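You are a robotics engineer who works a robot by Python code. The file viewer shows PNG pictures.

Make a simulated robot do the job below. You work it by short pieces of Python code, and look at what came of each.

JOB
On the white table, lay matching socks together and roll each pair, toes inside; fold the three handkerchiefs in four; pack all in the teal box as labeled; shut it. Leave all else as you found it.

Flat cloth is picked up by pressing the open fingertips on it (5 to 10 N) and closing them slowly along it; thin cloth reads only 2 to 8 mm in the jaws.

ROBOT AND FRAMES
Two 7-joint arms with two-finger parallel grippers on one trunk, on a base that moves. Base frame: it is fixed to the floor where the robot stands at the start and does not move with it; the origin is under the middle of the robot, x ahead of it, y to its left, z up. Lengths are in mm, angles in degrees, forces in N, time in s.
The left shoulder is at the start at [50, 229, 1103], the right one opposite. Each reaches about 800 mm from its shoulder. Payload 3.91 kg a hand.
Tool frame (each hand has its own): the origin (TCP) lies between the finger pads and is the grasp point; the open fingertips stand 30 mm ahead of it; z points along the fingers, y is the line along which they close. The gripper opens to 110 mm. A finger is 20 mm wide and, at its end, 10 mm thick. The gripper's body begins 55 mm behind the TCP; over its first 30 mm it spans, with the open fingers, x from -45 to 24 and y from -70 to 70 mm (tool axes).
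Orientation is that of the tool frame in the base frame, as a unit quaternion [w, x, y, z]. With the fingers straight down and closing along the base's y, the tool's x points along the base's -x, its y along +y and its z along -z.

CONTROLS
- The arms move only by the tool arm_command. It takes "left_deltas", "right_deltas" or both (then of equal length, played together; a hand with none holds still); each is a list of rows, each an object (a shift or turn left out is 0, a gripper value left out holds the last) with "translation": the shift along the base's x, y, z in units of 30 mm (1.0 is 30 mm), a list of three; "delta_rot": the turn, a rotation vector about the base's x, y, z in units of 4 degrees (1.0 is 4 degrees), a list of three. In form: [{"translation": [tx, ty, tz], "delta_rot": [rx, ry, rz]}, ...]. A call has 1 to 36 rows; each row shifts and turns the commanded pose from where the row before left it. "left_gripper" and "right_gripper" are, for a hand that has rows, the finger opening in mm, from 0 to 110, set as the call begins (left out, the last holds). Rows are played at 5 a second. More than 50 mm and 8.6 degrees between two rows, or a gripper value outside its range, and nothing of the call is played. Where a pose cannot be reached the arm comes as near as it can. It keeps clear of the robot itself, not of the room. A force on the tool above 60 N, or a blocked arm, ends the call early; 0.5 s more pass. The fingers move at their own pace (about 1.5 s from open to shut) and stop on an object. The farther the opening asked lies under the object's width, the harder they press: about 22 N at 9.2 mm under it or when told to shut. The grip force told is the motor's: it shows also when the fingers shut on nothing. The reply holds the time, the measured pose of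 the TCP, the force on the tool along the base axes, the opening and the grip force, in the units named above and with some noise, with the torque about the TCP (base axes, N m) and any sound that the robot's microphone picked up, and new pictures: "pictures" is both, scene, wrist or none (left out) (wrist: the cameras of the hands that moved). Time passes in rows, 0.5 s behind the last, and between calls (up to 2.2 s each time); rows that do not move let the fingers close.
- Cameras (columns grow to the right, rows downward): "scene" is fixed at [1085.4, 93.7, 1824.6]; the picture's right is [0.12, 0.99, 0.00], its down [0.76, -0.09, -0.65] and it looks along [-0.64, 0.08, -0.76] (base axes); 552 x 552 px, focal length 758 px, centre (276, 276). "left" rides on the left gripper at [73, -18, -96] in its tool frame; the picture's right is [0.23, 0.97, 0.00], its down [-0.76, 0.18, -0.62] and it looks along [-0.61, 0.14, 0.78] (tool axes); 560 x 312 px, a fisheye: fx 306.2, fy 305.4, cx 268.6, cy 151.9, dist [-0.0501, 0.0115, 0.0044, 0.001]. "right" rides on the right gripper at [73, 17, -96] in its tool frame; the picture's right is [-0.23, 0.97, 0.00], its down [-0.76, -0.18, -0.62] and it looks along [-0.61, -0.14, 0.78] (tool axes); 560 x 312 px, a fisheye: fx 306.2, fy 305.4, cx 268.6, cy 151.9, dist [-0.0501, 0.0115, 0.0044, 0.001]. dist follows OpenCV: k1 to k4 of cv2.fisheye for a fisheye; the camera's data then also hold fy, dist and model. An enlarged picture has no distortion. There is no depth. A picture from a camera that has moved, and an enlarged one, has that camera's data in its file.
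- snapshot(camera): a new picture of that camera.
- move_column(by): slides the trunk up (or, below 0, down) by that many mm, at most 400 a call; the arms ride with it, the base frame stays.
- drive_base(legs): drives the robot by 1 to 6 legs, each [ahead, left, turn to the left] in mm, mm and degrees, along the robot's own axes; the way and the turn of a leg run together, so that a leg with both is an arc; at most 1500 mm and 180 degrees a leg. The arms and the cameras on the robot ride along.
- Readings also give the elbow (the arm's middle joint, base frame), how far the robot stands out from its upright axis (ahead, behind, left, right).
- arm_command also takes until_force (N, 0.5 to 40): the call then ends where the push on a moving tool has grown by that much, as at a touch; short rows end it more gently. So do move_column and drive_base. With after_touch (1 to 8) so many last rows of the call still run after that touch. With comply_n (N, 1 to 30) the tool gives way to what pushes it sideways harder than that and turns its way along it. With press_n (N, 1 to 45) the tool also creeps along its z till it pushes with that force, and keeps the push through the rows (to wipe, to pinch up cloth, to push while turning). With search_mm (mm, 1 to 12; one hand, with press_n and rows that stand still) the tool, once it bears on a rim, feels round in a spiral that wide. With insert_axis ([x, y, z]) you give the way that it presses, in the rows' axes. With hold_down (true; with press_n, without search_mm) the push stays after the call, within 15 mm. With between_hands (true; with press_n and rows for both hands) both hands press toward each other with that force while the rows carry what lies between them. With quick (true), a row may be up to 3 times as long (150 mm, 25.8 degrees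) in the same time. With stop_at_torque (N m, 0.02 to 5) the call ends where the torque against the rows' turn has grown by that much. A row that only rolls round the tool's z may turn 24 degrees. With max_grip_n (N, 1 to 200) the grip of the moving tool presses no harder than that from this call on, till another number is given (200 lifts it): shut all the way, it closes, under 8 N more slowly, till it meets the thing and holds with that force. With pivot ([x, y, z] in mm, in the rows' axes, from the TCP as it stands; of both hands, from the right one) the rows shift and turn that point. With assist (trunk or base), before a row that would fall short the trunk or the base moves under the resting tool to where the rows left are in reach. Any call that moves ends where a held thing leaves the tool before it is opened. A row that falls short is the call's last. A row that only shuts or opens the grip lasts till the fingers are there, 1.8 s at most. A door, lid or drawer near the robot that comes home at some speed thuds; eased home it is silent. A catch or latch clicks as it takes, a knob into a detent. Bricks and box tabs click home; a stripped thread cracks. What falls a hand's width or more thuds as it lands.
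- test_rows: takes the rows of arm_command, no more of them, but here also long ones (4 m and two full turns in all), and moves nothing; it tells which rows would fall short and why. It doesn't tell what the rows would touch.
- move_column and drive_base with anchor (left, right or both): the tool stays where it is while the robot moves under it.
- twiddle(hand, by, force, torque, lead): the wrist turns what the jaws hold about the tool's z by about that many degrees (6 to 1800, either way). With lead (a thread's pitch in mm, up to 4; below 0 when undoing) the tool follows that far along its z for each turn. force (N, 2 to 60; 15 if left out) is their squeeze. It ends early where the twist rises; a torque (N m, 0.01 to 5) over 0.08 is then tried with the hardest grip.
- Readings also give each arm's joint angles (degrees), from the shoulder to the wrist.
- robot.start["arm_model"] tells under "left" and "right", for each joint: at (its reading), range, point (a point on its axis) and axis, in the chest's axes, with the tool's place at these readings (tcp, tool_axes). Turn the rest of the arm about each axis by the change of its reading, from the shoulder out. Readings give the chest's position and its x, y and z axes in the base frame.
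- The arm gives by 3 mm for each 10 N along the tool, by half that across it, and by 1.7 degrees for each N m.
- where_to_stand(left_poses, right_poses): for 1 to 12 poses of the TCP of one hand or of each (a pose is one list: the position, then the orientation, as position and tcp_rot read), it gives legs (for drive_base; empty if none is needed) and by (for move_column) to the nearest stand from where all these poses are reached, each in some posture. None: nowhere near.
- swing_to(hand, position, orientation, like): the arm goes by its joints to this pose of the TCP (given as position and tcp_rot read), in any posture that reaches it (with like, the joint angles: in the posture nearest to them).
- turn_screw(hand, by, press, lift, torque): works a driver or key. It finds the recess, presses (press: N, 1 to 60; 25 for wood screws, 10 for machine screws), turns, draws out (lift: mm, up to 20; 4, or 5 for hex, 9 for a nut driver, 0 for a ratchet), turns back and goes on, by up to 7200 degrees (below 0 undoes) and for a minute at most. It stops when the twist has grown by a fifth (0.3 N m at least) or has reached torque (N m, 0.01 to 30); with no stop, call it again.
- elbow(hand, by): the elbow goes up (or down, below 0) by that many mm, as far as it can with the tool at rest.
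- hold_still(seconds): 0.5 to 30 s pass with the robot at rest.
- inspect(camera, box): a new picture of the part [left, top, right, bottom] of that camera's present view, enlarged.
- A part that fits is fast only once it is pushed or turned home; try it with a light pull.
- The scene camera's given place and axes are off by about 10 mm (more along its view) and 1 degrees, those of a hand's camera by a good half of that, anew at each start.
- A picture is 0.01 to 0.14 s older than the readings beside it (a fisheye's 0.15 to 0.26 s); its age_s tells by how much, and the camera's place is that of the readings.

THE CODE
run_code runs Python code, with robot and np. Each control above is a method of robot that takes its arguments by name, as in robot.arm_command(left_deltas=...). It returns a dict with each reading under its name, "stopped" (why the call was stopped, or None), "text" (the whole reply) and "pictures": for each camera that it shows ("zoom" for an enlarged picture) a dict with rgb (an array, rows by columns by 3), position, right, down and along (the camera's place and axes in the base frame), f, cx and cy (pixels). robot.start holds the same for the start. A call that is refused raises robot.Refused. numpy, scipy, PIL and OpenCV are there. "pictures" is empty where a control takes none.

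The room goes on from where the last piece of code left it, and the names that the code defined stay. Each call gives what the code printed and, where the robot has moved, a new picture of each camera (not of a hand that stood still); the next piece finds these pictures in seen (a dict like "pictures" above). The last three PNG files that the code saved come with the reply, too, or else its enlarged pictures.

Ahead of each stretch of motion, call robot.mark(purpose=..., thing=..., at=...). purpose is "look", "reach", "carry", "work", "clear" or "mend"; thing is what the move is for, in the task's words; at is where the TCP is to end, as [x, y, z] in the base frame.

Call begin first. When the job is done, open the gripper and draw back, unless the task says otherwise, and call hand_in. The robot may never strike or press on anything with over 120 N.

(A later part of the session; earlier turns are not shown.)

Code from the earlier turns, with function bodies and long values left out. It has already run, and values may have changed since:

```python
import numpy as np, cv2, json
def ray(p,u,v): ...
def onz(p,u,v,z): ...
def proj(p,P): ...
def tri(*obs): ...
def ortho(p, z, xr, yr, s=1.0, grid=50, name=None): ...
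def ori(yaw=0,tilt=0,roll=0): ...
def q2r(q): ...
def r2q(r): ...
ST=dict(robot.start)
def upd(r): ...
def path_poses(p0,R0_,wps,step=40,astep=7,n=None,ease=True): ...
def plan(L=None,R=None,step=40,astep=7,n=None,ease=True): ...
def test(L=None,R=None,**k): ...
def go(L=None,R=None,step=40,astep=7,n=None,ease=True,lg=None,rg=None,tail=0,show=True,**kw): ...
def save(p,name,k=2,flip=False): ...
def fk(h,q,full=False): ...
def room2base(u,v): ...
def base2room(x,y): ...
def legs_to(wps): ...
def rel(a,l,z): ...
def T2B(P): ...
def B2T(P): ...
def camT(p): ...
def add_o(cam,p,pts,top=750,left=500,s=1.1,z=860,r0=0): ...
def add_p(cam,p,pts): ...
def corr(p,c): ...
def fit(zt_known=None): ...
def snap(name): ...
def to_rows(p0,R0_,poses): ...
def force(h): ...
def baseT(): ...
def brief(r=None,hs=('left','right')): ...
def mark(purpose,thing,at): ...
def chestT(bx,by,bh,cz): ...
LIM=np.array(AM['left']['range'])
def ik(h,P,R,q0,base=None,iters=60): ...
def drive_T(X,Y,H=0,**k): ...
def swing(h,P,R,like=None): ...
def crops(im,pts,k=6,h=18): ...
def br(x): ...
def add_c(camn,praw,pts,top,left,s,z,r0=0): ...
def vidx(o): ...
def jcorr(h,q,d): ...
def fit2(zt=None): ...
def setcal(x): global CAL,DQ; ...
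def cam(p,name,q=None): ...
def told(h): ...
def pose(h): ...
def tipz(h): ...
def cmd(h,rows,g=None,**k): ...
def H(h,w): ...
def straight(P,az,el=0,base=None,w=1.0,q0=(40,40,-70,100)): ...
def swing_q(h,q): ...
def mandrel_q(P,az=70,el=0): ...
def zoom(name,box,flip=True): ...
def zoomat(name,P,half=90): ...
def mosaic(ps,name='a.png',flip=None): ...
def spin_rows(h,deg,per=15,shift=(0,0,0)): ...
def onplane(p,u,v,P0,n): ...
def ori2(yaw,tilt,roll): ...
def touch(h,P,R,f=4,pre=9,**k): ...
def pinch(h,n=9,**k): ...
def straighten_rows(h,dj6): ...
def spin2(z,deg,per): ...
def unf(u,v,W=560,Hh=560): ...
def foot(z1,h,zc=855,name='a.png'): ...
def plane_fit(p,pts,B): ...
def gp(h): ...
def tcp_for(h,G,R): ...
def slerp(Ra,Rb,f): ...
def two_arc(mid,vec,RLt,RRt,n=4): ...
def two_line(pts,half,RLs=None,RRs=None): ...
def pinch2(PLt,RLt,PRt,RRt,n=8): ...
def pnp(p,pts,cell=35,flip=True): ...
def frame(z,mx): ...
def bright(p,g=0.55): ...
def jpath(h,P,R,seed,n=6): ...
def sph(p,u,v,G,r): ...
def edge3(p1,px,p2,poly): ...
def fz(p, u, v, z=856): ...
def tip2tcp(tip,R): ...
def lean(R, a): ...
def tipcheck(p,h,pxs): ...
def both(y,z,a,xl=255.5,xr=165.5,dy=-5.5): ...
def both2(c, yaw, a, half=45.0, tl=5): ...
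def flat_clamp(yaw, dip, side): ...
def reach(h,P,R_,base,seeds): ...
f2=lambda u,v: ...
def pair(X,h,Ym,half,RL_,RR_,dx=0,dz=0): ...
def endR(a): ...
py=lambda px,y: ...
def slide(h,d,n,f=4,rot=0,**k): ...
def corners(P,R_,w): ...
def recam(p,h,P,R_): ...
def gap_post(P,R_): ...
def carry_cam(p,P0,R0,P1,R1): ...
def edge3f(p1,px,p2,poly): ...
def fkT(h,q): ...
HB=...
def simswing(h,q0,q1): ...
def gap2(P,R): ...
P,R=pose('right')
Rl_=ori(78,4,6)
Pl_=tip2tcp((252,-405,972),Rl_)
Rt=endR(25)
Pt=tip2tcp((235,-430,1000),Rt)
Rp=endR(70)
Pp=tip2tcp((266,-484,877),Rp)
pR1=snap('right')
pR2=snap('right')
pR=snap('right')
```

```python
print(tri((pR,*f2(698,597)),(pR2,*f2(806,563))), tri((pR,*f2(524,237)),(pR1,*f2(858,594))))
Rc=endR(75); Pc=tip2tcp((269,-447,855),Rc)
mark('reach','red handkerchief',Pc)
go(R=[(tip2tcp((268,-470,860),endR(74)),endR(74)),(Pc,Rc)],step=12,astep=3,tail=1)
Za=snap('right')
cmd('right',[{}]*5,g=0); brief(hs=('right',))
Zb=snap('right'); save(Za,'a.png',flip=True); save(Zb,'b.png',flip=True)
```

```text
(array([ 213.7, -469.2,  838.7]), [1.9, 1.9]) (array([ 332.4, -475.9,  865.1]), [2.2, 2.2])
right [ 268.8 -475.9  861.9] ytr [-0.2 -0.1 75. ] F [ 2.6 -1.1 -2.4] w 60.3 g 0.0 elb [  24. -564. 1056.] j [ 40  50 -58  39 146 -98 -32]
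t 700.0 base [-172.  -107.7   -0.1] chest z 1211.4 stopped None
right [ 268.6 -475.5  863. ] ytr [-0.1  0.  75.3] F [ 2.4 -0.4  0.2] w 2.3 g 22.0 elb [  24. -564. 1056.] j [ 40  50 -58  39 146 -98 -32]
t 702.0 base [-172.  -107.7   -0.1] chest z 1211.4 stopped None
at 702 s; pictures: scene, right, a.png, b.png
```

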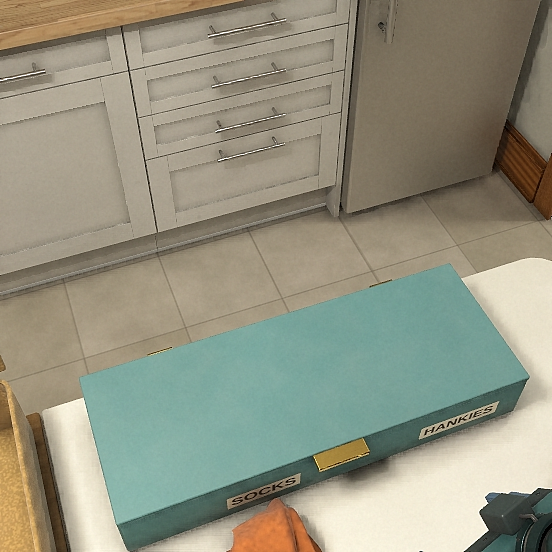

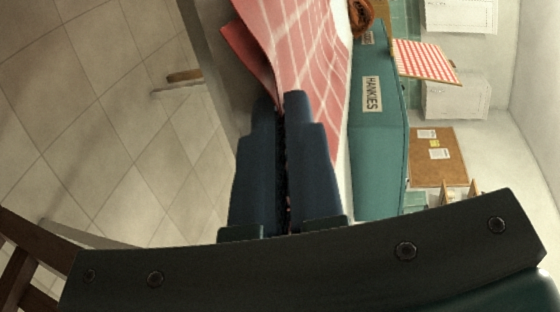

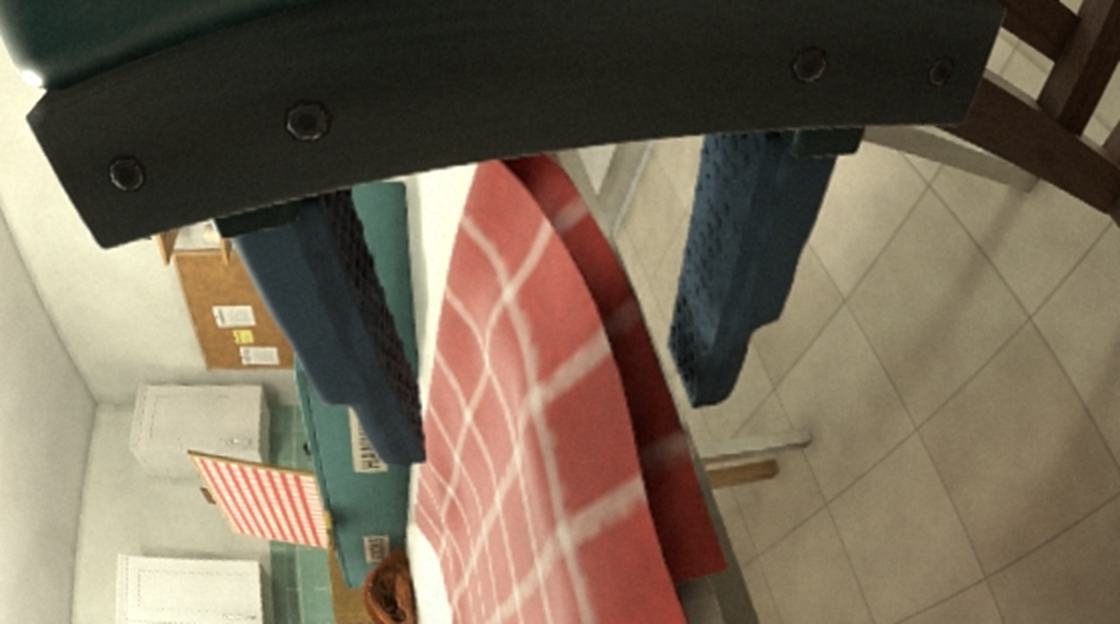

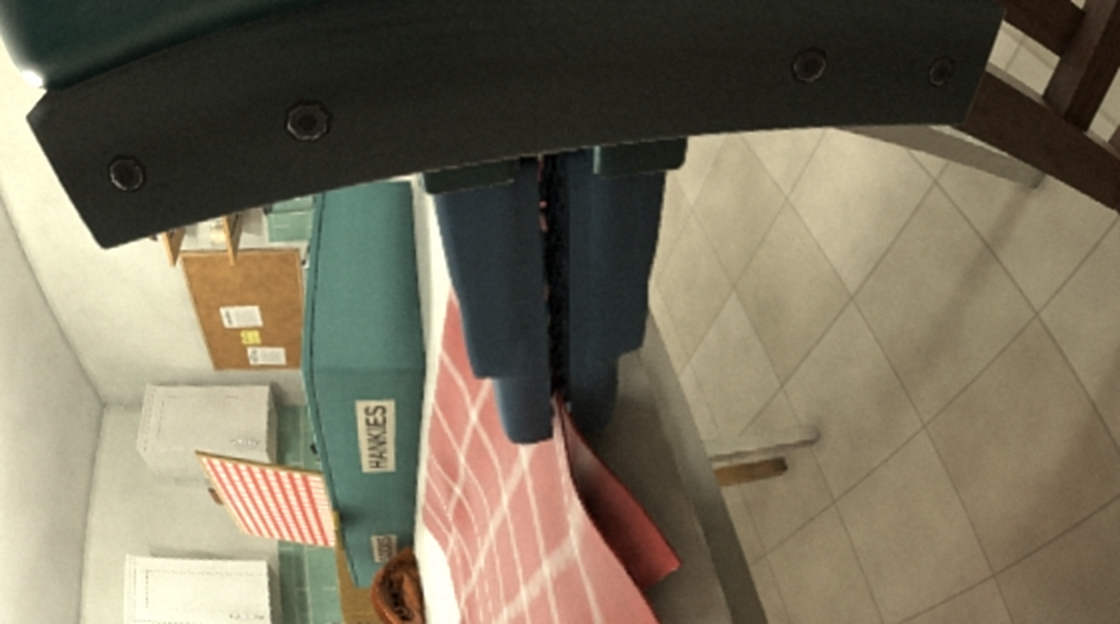

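```python
over=[(269,-446,890,62),(270,-424,932,40),(272,-385,958,18),(274,-342,963,0),(275,-299,948,-14),(276,-268,918,-23),(277,-252,893,-27)]
W=[(tip2tcp([x,y,z],endR(a)),endR(a)) for x,y,z,a in over]
r=test(R=W,step=18,astep=6)
if 'every row' in r['text']:
    mark('work','red handkerchief',W[-1][0])
    go(R=W,step=18,astep=6,tail=1)
    pR=snap('right'); save(pR,'a.png',flip=True)
```

```text
24 rows: every row is in reach
right [ 277.6 -232.8  920.6] ytr [ -0.7  -0.6 -25.5] F [-0.9  0.   0.1] w 2.3 g 22.0 elb [ 172. -423. 1159.] j [  81   19 -100   90   74 -103   72]
t 707.3 base [-172.  -107.7   -0.1] chest z 1210.5 stopped None
at 708 s; pictures: scene, right, a.png
```

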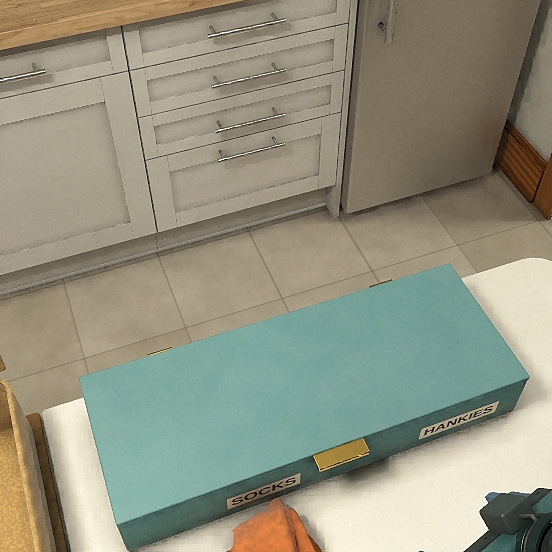

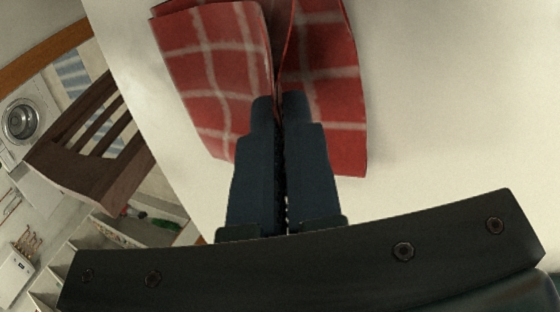

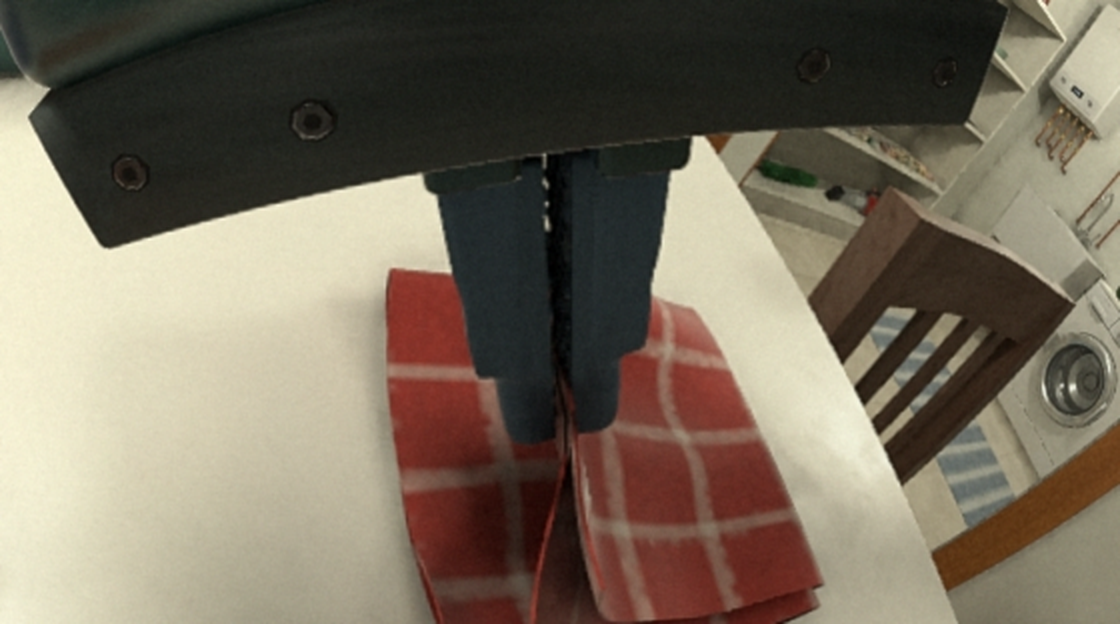

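```python
for u,z in [((390,270),862),((387,370),858),((403,490),858),((438,620),858),((695,310),868),((765,445),863),((822,585),863),((818,603),858)]: print(u,fz(pR,*u,z=z).round())
P,R=pose('right'); print(P+R.apply([0,0,30]))
```

```text
(390, 270) [ 347. -215.  862.]
(387, 370) [ 310. -213.  858.]
(403, 490) [ 272. -215.  858.]
(438, 620) [ 236. -219.  858.]
(695, 310) [ 343. -335.  868.]
(765, 445) [ 282. -347.  863.]
(822, 585) [ 224. -348.  863.]
(818, 603) [ 219. -348.  858.]
[ 277.2 -245.7  893.6]
at 708 s; pictures: none, as the robot has not moved
```

```python
W=[(tip2tcp([279,-240,882],endR(-34)),endR(-34)),(tip2tcp([279,-236,873],endR(-38)),endR(-38))]
mark('work','red handkerchief',W[-1][0])
go(R=W,step=8,astep=4,show=False)
P,R=pose('right'); print(P+R.apply([0,0,30]))
mark('clear','red handkerchief',P+[0,30,80])
cmd('right',[{}]*2,g=22)
Za=snap('right')
W=[(tip2tcp([279,-210,878],endR(-38)),endR(-38)),(tip2tcp([282,-205,905],endR(-30)),endR(-30)),(tip2tcp([285,-260,950],lean(ori(20,0),-8)),lean(ori(20,0),-8))]
go(R=W,step=16,astep=6)
pR=snap('right'); save(Za,'a.png',flip=True); save(pR,'b.png',flip=True)
```

```text
[ 278.4 -236.2  872.4]
right [ 286.5 -255.7  981.7] ytr [20.1 -1.6 -7.7] F [-0.3 -0.   0.2] w 22.3 g 0.1 elb [ 146. -493. 1219.] j [  92   33 -101  100   86  -88   47]
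t 712.6 base [-172.  -107.7   -0.1] chest z 1212.4 stopped None
at 713 s; pictures: scene, right, a.png, b.png
```

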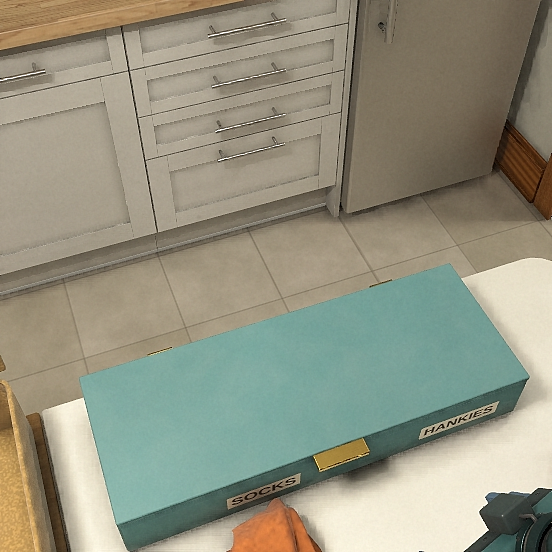

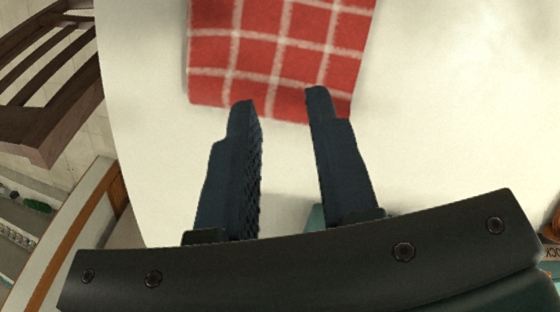

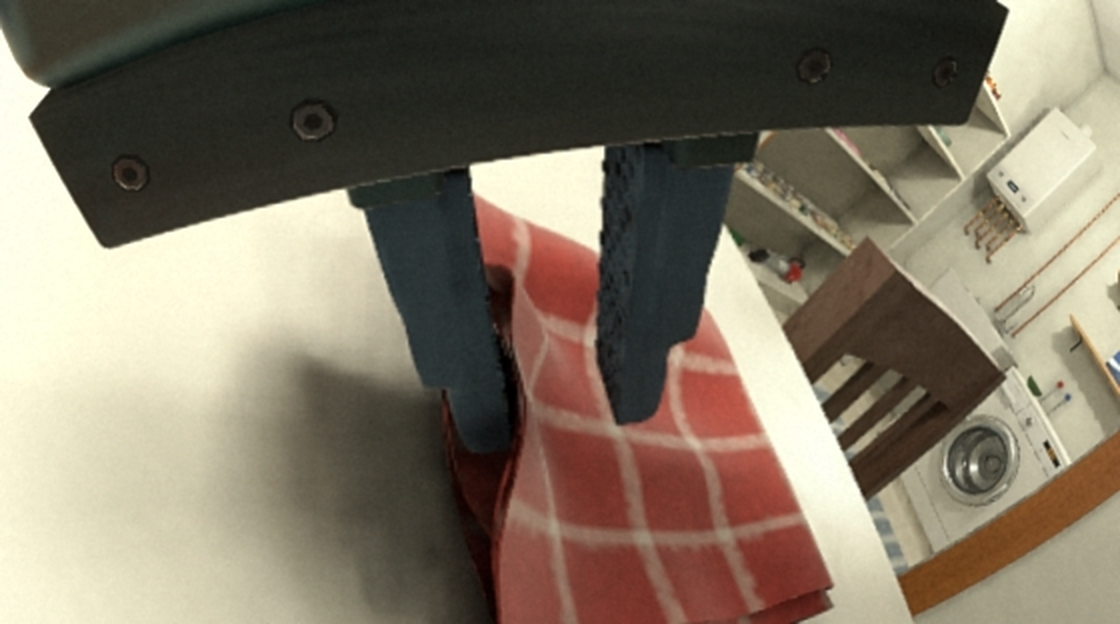

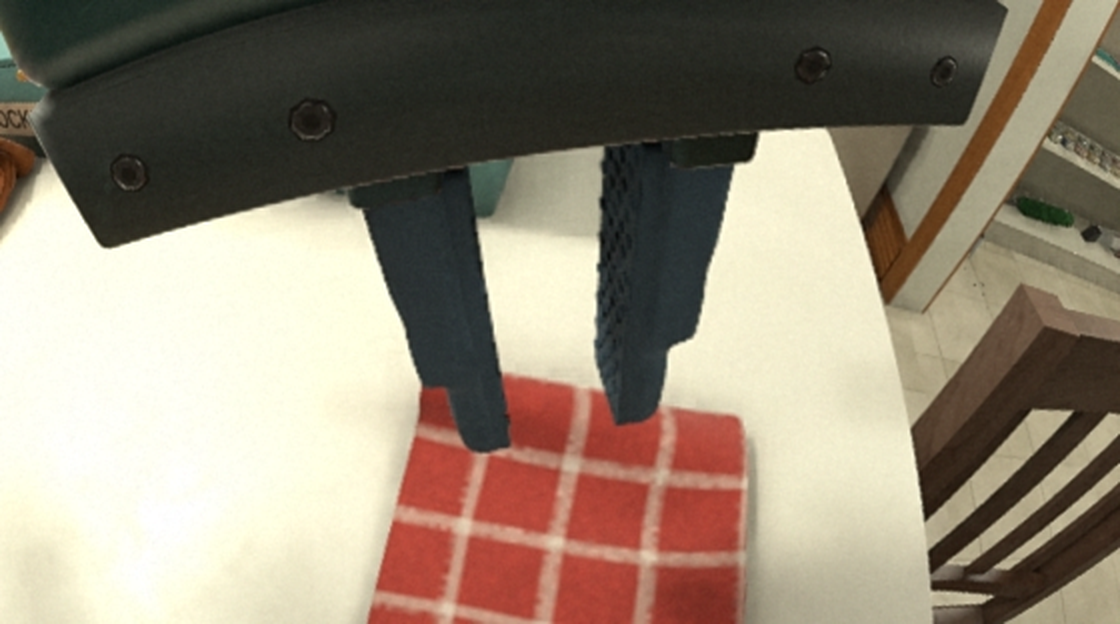

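```python
for u,z in [((422,385),866),((369,620),864),((742,418),868),((742,620),865),((510,375),868)]: print(u,fz(pR,*u,z=z).round())
Lp=(np.array([150,170,1030.]),ori(10,0,0))
r=test(L=[Lp],step=30)
if 'every row' in r['text']:
    mark('look','blue handkerchief',Lp[0])
    go([Lp],step=30,tail=1)
    pL=snap('left'); save(pL,'a.png',flip=True)
    Zb=zoomat('left',[85,195,860],110); mosaic([Zb],'b.png')
```

```text
(422, 385) [ 337. -207.  866.]
(369, 620) [ 239. -210.  864.]
(742, 418) [ 348. -341.  868.]
(742, 620) [ 260. -342.  865.]
(510, 375) [ 349. -241.  868.]
8 rows: every row is in reach
left [ 149.8  169.8 1029.6] ytr [ 9.9  0.4 -0.7] F [0.3 0.8 0.5] w 91.8 g 0.0 elb [ -27.  411. 1258.] j [ 122   73 -123  134  -85   82 -113]
t 714.6 base [-172.  -107.7   -0.1] chest z 1210.1 stopped None
at 715 s; pictures: scene, left, a.png, b.png
```

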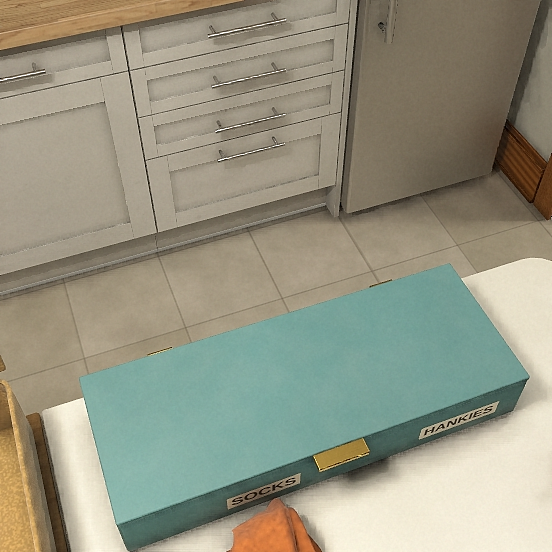

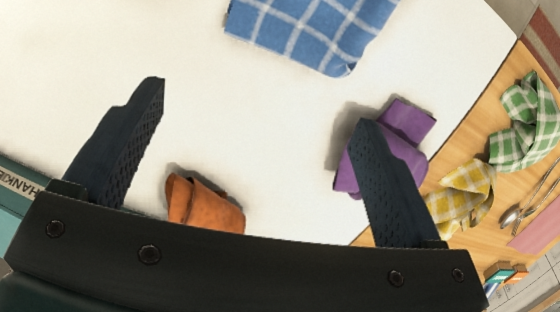

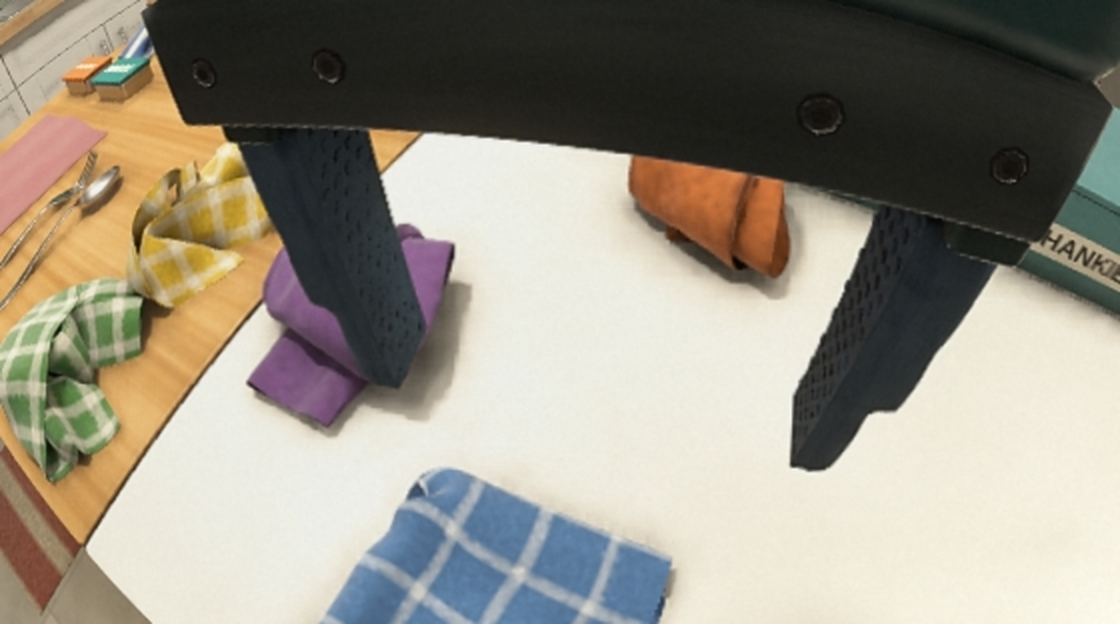

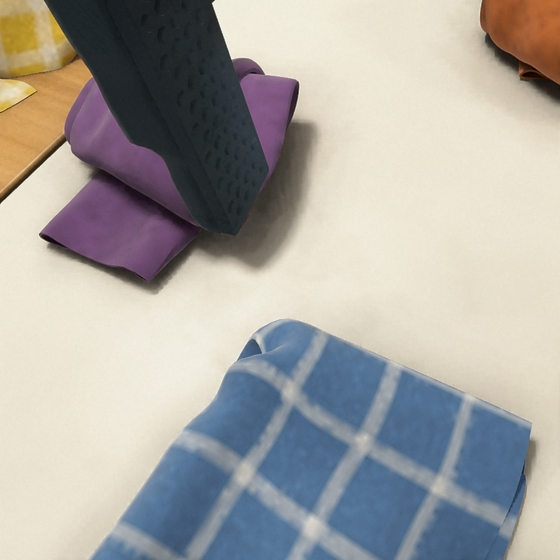

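```python
cands=[]
for k,v in list(globals().items()):
    if isinstance(v,dict) and 'rgb' in v:
        try:
            u,w=proj(v,np.array([40,160,858.])); H_,W_=v['rgb'].shape[:2]
            if 0<u<W_ and 0<w<H_:
                c=v['rgb'][int(w),int(u)]
                if c[2]>c[0]+15: cands.append(k); print(k,round(u),round(w),c,v['rgb'].shape)
        except Exception as e: pass
print(cands)
```

```text
code284:8: RuntimeWarning: overflow encountered in scalar add
  if c[2]>c[0]+15: cands.append(k); print(k,round(u),round(w),c,v['rgb'].shape)
pr 210 205 [255 255 243] (312, 560, 3)
L2c 149 167 [254 255 241] (312, 560, 3)
L1c 161 50 [244 240 223] (312, 560, 3)
W1 380 20 [147 164 176] (312, 560, 3)
['pr', 'L2c', 'L1c', 'W1']
at 715 s; pictures: none, as the robot has not moved
```

```python
Lp=(np.array([110,135,985.]),ori(75,0,0))
r=test(L=[Lp],step=30,astep=8)
if 'every row' in r['text']:
    mark('look','blue handkerchief',Lp[0])
    go([Lp],step=30,astep=8,tail=1)
    pL=snap('left'); save(pL,'a.png',flip=True)
    Zb=zoomat('left',[50,160,860],75); mosaic([Zb],'b.png')
```

```text
11 rows: every row is in reach
left [109.3 134.5 985.5] ytr [75.1 -0.4  0.9] F [0.2 0.9 0.6] w 91.8 g 0.0 elb [  -1.  402. 1249.] j [ 112   69 -123  142  -94   77  -35]
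t 717.1 base [-172.  -107.7   -0.1] chest z 1210.0 stopped None
at 717 s; pictures: scene, left, a.png, b.png
```

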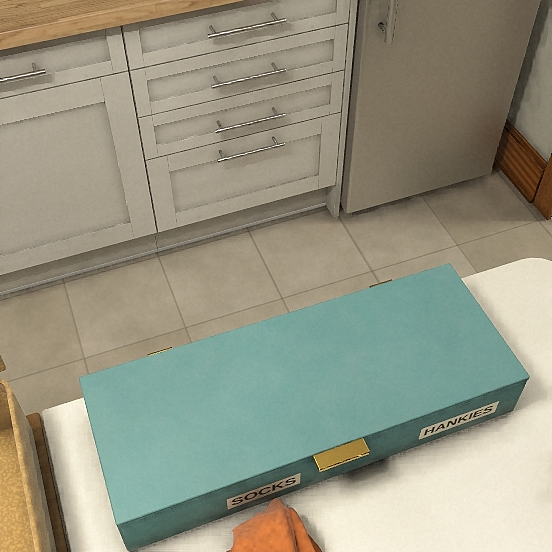

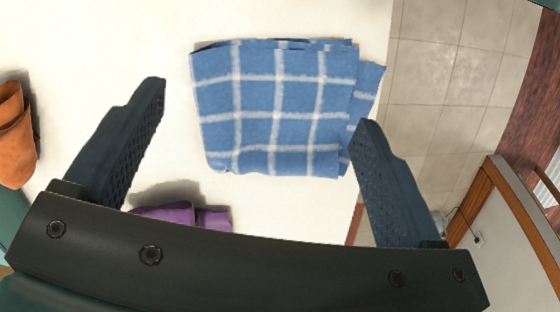

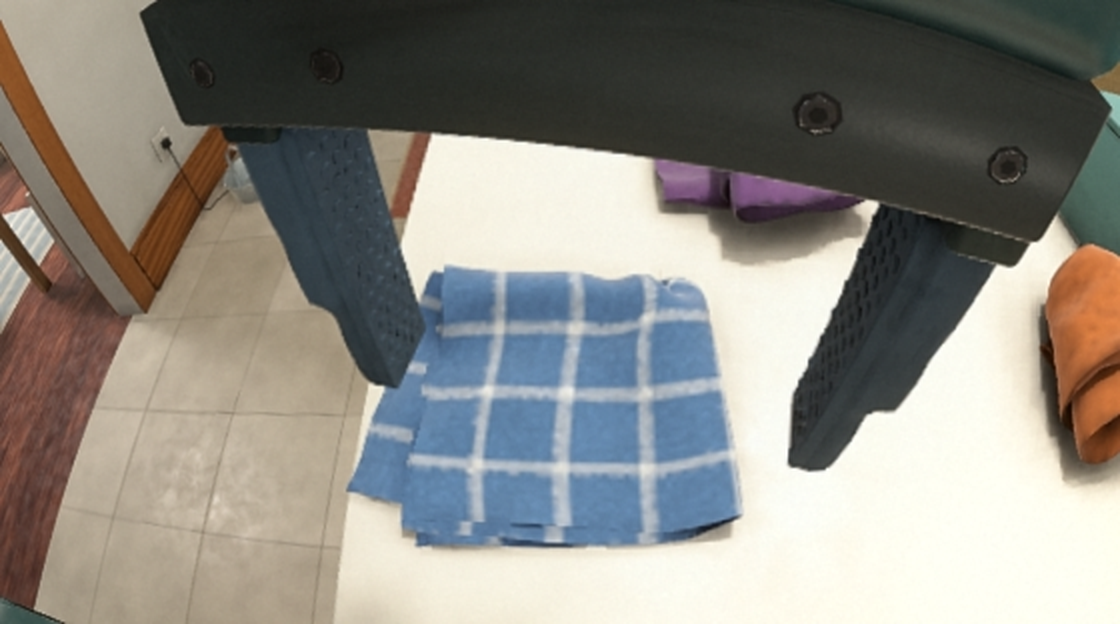

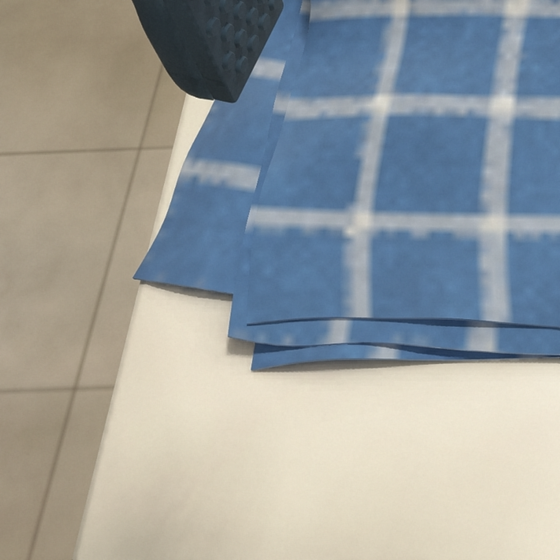

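```python
for u in [(348,490),(402,529),(417,546),(412,521),(741,517),(700,287),(444,266),(430,274),(380,420),(400,500)]: print(u,fz(pL,*u,z=858).round())
print('front edge',[fz(pL,*u,z=853).round() for u in [(335,620),(347,510),(415,190)]])
Rv=ori(90,0,0)
W=[(tip2tcp([284,-280,925],ori(80,0,0)),ori(80,0,0))]
mark('reach','red handkerchief',tip2tcp([284,-278,856],Rv))
go(R=W,step=25,astep=8,rg=56,tail=1)
pR=snap('right'); save(pR,'a.png',flip=True)
Zr=zoomat('right',[225,-215,860],40); mosaic([Zr],'b.png')
```

```text
(348, 490) [  7. 151. 858.]
(402, 529) [ 32. 135. 858.]
(417, 546) [ 39. 128. 858.]
(412, 521) [ 36. 139. 858.]
(741, 517) [165. 136. 858.]
(700, 287) [164. 254. 858.]
(444, 266) [ 36. 275. 858.]
(430, 274) [ 29. 270. 858.]
(380, 420) [ 17. 185. 858.]
(400, 500) [ 30. 148. 858.]
front edge [array([  5.,  96., 853.]), array([  5., 144., 853.]), array([  7., 346., 853.])]
right [ 284.2 -280.3  955.3] ytr [80.   0.4 -1.7] F [ 0.2 -0.1  0. ] w 56.3 g 0.0 elb [ 122. -530. 1203.] j [  89   42 -101  103   86  -79  -18]
t 719.6 base [-172.  -107.7   -0.1] chest z 1210.0 stopped None
at 720 s; pictures: scene, right, a.png, b.png
```

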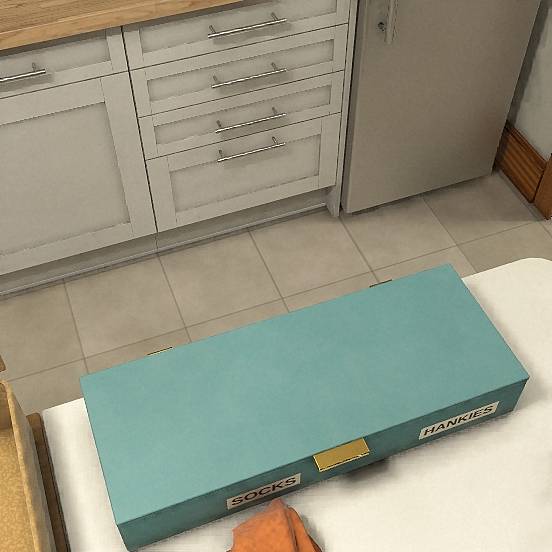

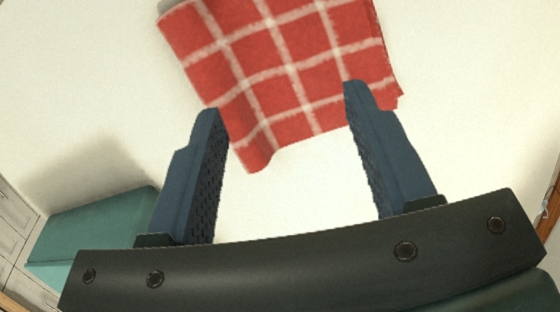

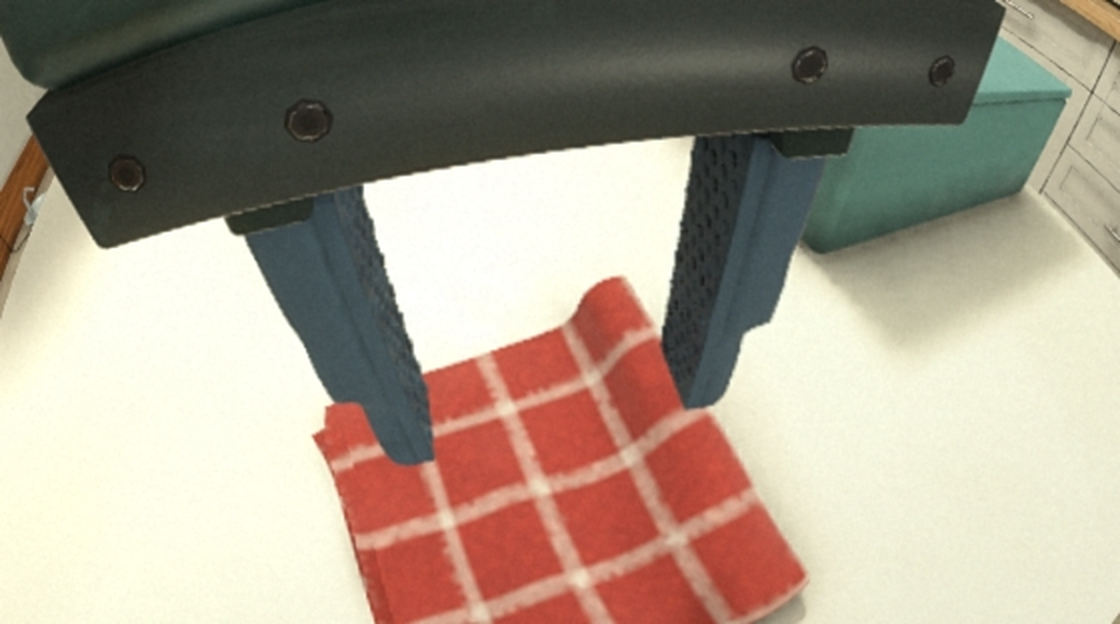

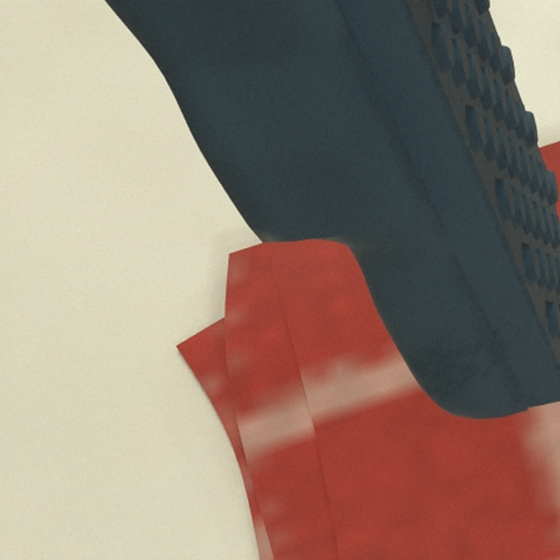

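```python
print([onz(Zr,*unf(*u),859).round() for u in [(177,346),(230,253),(279,290)]])
Rv=ori(90,0,0)
go(R=[(tip2tcp([278,-277,860],Rv),Rv)],step=20,astep=6,show=False)
cmd('right',[{}]*5,press_n=5); brief(hs=('right',))
test(R=[(tip2tcp([440,-302,855],Rv),Rv)]);
```

```text
[array([ 209., -221.,  859.]), array([ 217., -210.,  859.]), array([ 222., -218.,  859.])]
right [ 278.3 -277.6  884.2] ytr [90.2 -0.6 -0.2] F [-0.4 -0.8  5.9] w 56.3 g 0.1 elb [ 127. -517. 1168.] j [  82   39 -104   99   80  -74  -28]
t 722.2 base [-172.  -107.7   -0.1] chest z 1210.0 stopped None
6 rows: every row is in reach
at 722 s; pictures: scene, right
```

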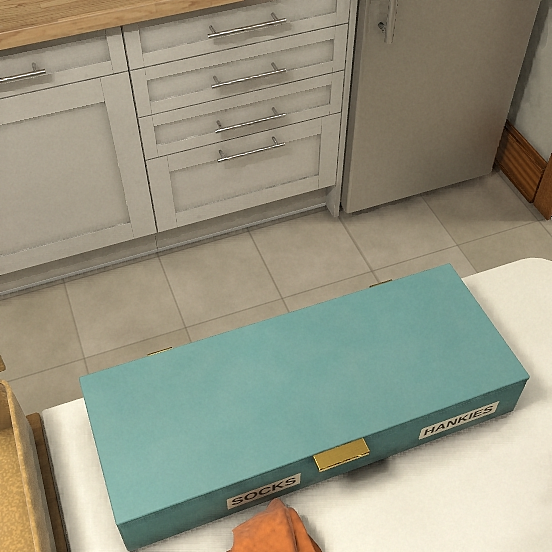

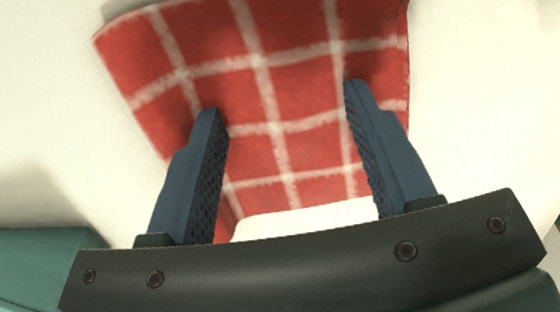

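```python
mark('carry','red handkerchief',pose('right')[0]+[160,-30,0])
slide('right',[160,-30,0],16,f=5)
pR=snap('right'); save(pR,'a.png',flip=True)
# kinematics for the blue corner clamp by the left hand
for yaw,dip in ((0,15),(-10,15),(-10,25),(-20,20)):
  for side in (1,):
    R=flat_clamp(yaw,dip,side); P=tip2tcp([3,162,856],R)
    for q0 in (ST['left_joint angles'],[20,70,-60,130,-150,90,0],[0,40,-30,120,-170,100,90]):
        q,e,el=ik('left',P,R,q0,iters=200); print(yaw,dip,side,np.round(q).astype(int),round(e,1),el.round())
```

```text
right [ 437.5 -309.3  885.2] ytr [90.2 -1.  -0.1] F [-1.7  0.8  6.1] w 56.1 g 0.5 elb [ 170. -419. 1150.] j [ 79  19 -96  46  88 -77 -63]
t 725.9 base [-172.  -107.7   -0.1] chest z 1209.9 stopped None
0 15 1 [  52  -23 -147  138 -114  115  146] 359.1 [  90.  -10. 1025.]
0 15 1 [  52  -23 -147  138 -114  115  146] 359.1 [  90.  -10. 1025.]
0 15 1 [  52  -23 -147  138 -114  115  146] 359.1 [  90.  -10. 1025.]
-10 15 1 [  92  147 -147  135 -146  -33 -114] 285.2 [-374.  300. 1184.]
-10 15 1 [  51  -23 -147  141 -117  115  146] 404.8 [  85.  -10. 1019.]
-10 15 1 [  51  -23 -147  141 -117  115  146] 404.8 [  85.  -10. 1019.]
-10 25 1 [  88  147 -147  141 -127  -23 -129] 252.5 [-376.  300. 1202.]
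-10 25 1 [  60  -23 -147  144 -140  115  133] 391.8 [ 114.  -10. 1056.]
-10 25 1 [  60  -23 -147  144 -140  115  133] 391.8 [ 114.  -10. 1056.]
-20 20 1 [  92  147 -147  132 -164  -25  -90] 203.0 [-375.  300. 1186.]
-20 20 1 [  60  -23 -147  144 -164  115  113] 472.8 [ 114.  -10. 1056.]
-20 20 1 [  60  -23 -147  144 -164  115  113] 472.8 [ 114.  -10. 1056.]
at 726 s; pictures: scene, right, a.png
```

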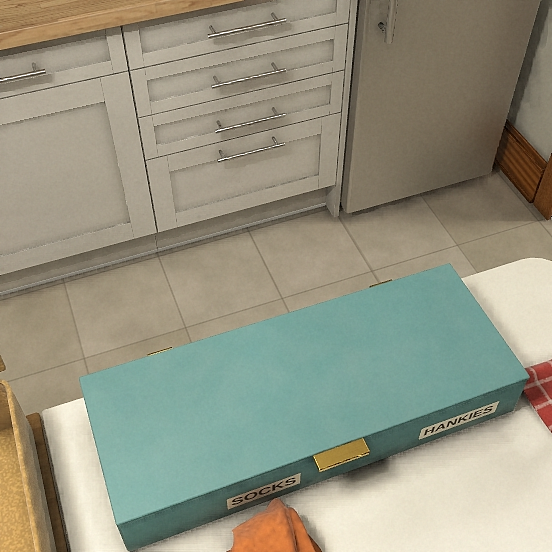

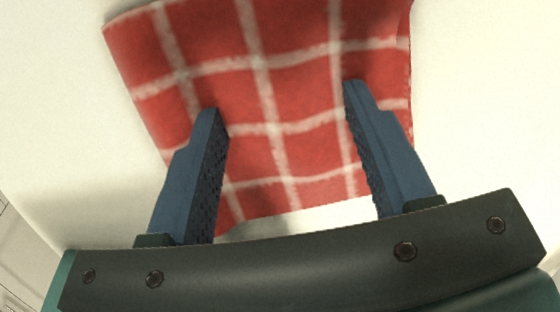

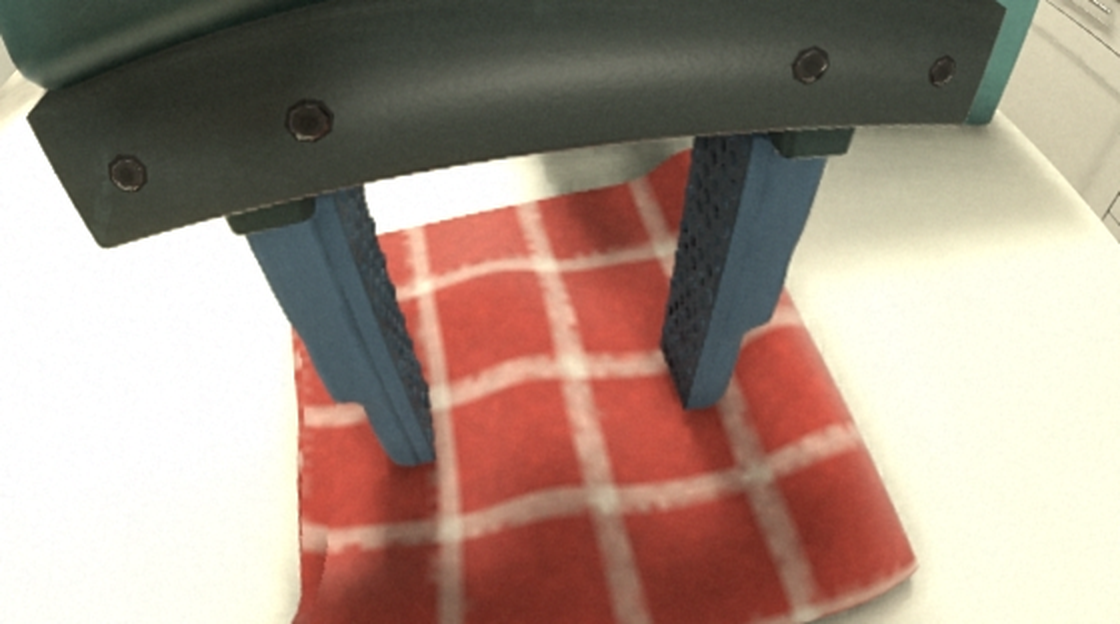

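```python
rng=np.random.default_rng(0)
def ikbest(h,P,R,base=None,N=12,seeds=()):
    out=[]
    for q0 in list(seeds)+[rng.uniform(LIM[:,0],LIM[:,1]) for _ in range(N)]:
        q,e,el=ik(h,P,R,q0,base=base,iters=80)
        if e<2: out.append((np.minimum(q-LIM[:,0],LIM[:,1]-q).min(),q,el))
    out.sort(key=lambda t:-t[0]); return out
for Y in (162,240):
 for yaw,dip in ((-40,25),(-50,15),(-50,30),(-65,20),(0,45)):
    R=flat_clamp(yaw,dip,1); P=tip2tcp([0,Y,856],R)
    o=ikbest('left',P,R,N=8,seeds=[ST['left_joint angles']])
    print(Y,yaw,dip,[(round(m),np.round(q).astype(int).tolist(),el.round().tolist()) for m,q,el in o[:2]])
```

```text
162 -40 25 [(8, [122, 84, 139, 126, -109, -58, -128], [-95.0, 431.0, 1208.0]), (1, [-65, 4, 35, 126, -72, 61, 170], [-395.0, 156.0, 1067.0])]
162 -50 15 [(0, [55, 91, -147, 115, -133, -58, -110], [-128.0, 431.0, 1194.0]), (0, [55, 91, -147, 115, -133, -58, -110], [-128.0, 431.0, 1194.0])]
162 -50 30 [(16, [-47, -7, 49, 127, 90, -91, -2], [-339.0, 101.0, 989.0]), (6, [59, 106, -141, 127, -142, -31, -101], [-194.0, 422.0, 1235.0])]
162 -65 20 [(9, [31, 96, -113, 115, -155, -48, -90], [-134.0, 432.0, 1217.0]), (5, [-53, 17, 36, 115, -70, 83, 167], [-346.0, 226.0, 1022.0])]
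162 0 45 []
240 -40 25 [(29, [-10, 100, -87, 115, 58, 62, 71], [-115.0, 430.0, 1241.0]), (18, [39, 103, -129, 115, 48, 54, 78], [-164.0, 427.0, 1244.0])]
240 -50 15 [(18, [39, 95, -129, 103, -141, -68, -96], [-139.0, 431.0, 1212.0]), (5, [-61, 24, 37, 103, 131, -74, -24], [-356.0, 259.0, 1059.0])]
240 -50 30 [(29, [-20, 104, -74, 115, 51, 55, 76], [-96.0, 426.0, 1263.0]), (3, [102, 144, -143, 115, -47, 53, 158], [-355.0, 315.0, 1143.0])]
240 -65 20 [(18, [-45, 20, 46, 102, 112, -97, -14], [-315.0, 242.0, 999.0]), (10, [-56, 31, 38, 102, 123, -84, -20], [-327.0, 290.0, 1049.0])]
240 0 45 [(1, [-48, 102, -55, 143, 117, 72, 45], [-78.0, 428.0, 1233.0]), (0, [-66, -12, 40, 143, 64, -47, 41], [-395.0, 68.0, 1072.0])]
at 726 s; pictures: none, as the robot has not moved
```

```python
Rs=ori(112,-25)
p0=np.array([92,208,860.]); p1=np.array([275,-408,856.])
PR,RR_=pose('right')
Rw=[(PR+[0,0,35],RR_),(tip2tcp((300,-440,985),lean(ori(40,0),15)),lean(ori(40,0),15)),(tip2tcp((215,-530,975),endR(48)),endR(48))]
Lw=[(tip2tcp(p0+[0,5,30],Rs),Rs),(tip2tcp(p0+[0,0,4],Rs),Rs)]
test(L=Lw,R=Rw,step=26,astep=7)
test(L=Lw+[(tip2tcp(p1,Rs),Rs)],R=Rw+[Rw[-1]],n=30)
q=np.array(ST['left_joint angles'])
for f in np.linspace(0,1,5):
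    q,e,el=ik('left',tip2tcp(p0+(p1-p0)*f,Rs),Rs,q); print(np.round(q).astype(int),round(e,1),el.round())
corners(tip2tcp(p1,Rs),Rs,50); corners(*Rw[-1],60); print([gap2(*w) for w in Rw])
```

```text
21 rows: every row is in reach
30 rows: left hand would fall short: row 29, 30 (row 29: joint 2 at its end (1 is at the shoulder); short by 6.0 mm and 0.0 degrees; no clear posture reaches the last pose from here; it does with the base 0.0 mm ahead and -100.0 to the left; it does with the tool turned by [3.0, 14.0, 4.0] degrees about the base axes; with assist the robot looks for a place from which the rows are in reach)
[ 102  105 -135  131  -96   48  -46] 0.1 [-185.  424. 1182.]
[  98   62 -137  135 -126   36   17] 0.1 [  38.  388. 1216.]
[  92   27 -124  120 -125   40   41] 0.0 [ 163.  246. 1208.]
[  88    0 -117   91 -108   41   35] 0.1 [ 188.  100. 1193.]
[  67  -23  -90   40 -113   57    3] 89.3 [ 133.  -19. 1101.]
tip lowest [ 304. -386.  852.] X [239. 311.] Y [-430. -386.]
body lowest [ 311. -311.  914.] X [181. 335.] Y [-421. -311.]
cam lowest [ 285. -405.  972.] X [226. 301.] Y [-466. -386.]
tip lowest [ 225. -557.  945.] X [205. 225.] Y [-557. -503.]
body lowest [ 260. -640.  980.] X [191. 260.] Y [-640. -546.]
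cam lowest [ 165. -615. 1038.] X [117. 165.] Y [-652. -578.]
[113.90304218195155, 71.30256242125381, 128.89158613802593]
at 726 s; pictures: scene
```

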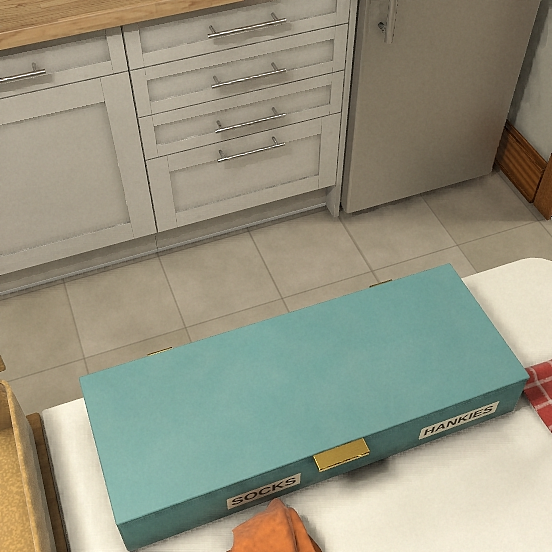

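```python
for Rs,p0,p1 in ((ori(100,-33),np.array([92,226,860.]),np.array([272,-392,856.])),(ori(105,-30),np.array([92,230,860.]),np.array([272,-388,856.]))):
    Lw=[(tip2tcp(p0+[0,5,30],Rs),Rs),(tip2tcp(p0+[0,0,4],Rs),Rs)]
    test(L=Lw+[(tip2tcp(p1,Rs),Rs)],R=Rw+[Rw[-1]],n=30)
    q=np.array(ST['left_joint angles'])
    for f in np.linspace(0,1,5):
        q,e,el=ik('left',tip2tcp(p0+(p1-p0)*f,Rs),Rs,q); print(np.round(q).astype(int),round(e,1),el.round())
    corners(tip2tcp(p0,Rs),Rs,50)
```

```text
30 rows: every row is in reach
[ 104  106 -136  120  -75   52  -78] 0.0 [-186.  424. 1179.]
[ 100   70 -141  129  -98   26  -28] 0.0 [   0.  407. 1216.]
[  92   35 -128  120 -121   26   20] 0.0 [ 142.  285. 1208.]
[  89    6 -121   95 -107   27   20] 0.3 [ 188.  138. 1195.]
[  78  -21 -111   50  -83   37  -10] 0.1 [ 152.   -9. 1142.]
tip lowest [125. 240. 855.] X [ 56. 128.] Y [212. 240.]
body lowest [146. 321. 907.] X [  8. 156.] Y [240. 321.]
cam lowest [ 99. 243. 975.] X [ 40. 106.] Y [194. 270.]
30 rows: every row is in reach
[ 104  108 -135  123  -82   52  -69] 0.0 [-196.  421. 1177.]
[ 100   70 -140  132 -110   29  -12] 0.0 [  -1.  407. 1215.]
[  92   35 -126  122 -125   32   29] 0.0 [ 144.  283. 1206.]
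[  89    6 -119   96 -111   33   28] 0.2 [ 188.  136. 1193.]
[  78  -22 -110   51  -89   41    0] 0.2 [ 151.  -13. 1144.]
tip lowest [124. 247. 855.] X [ 56. 128.] Y [213. 247.]
body lowest [139. 327. 911.] X [  3. 154.] Y [233. 327.]
cam lowest [ 99. 241. 976.] X [ 40. 110.] Y [187. 266.]
at 726 s; pictures: scene
```

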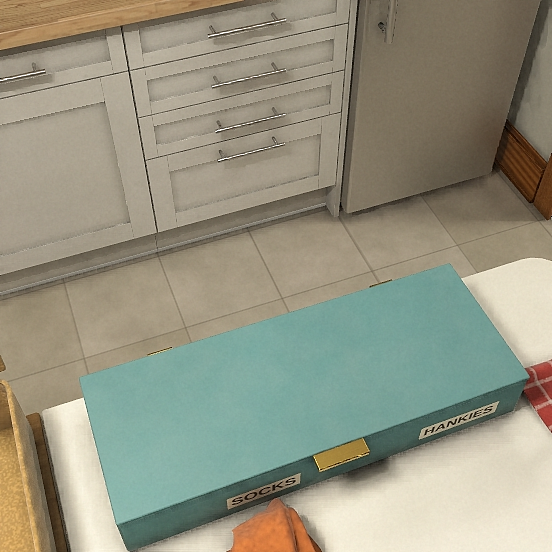

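```python
Rs=ori(100,-33); p0=np.array([92,224,860.])
Lw=[(tip2tcp(p0+[0,5,34],Rs),Rs),(tip2tcp(p0+[0,0,6],Rs),Rs)]
Rw=[(PR+[0,0,35],RR_),(tip2tcp((290,-440,985),lean(ori(40,0),15)),lean(ori(40,0),15)),(tip2tcp((200,-550,962),endR(52)),endR(52))]
r=test(L=Lw,R=Rw,step=28,astep=7)
if 'every row' in r['text']:
    mark('reach','blue handkerchief',Lw[-1][0])
    go(Lw,Rw,step=28,astep=7,lg=52)
    cmd('left',[{}]*5,press_n=5); brief(hs=('left',))
    save(snap('left'),'a.png',flip=True); save(snap('right'),'b.png',flip=True)
```

```text
21 rows: every row is in reach
left [ 89.1 242.7 891.7] ytr [100.  -32.2  -0.5] F [ 0.4  0.9 -0.4] w 51.9 g 0.0 elb [-176.  426. 1198.] j [  92  103 -125  121  -73   50  -78]
right [ 200.3 -577.8  976.8] ytr [-0.4  1.  52.3] F [ 1.8 -0.9 -1.8] w 55.9 g 0.0 elb [ -73. -645. 1192.] j [ 68  84 -88  72 145 -88 -24]
t 730.6 base [-172.  -107.7   -0.1] chest z 1211.1 stopped None
left [ 90.3 238.6 886.5] ytr [ 99.7 -32.2  -0.7] F [0.  1.7 2.3] w 51.9 g 0.0 elb [-170.  426. 1198.] j [  91  102 -126  121  -74   48  -78]
t 732.0 base [-172.  -107.7   -0.1] chest z 1211.1 stopped None
at 732 s; pictures: scene, right, left, a.png, b.png
```

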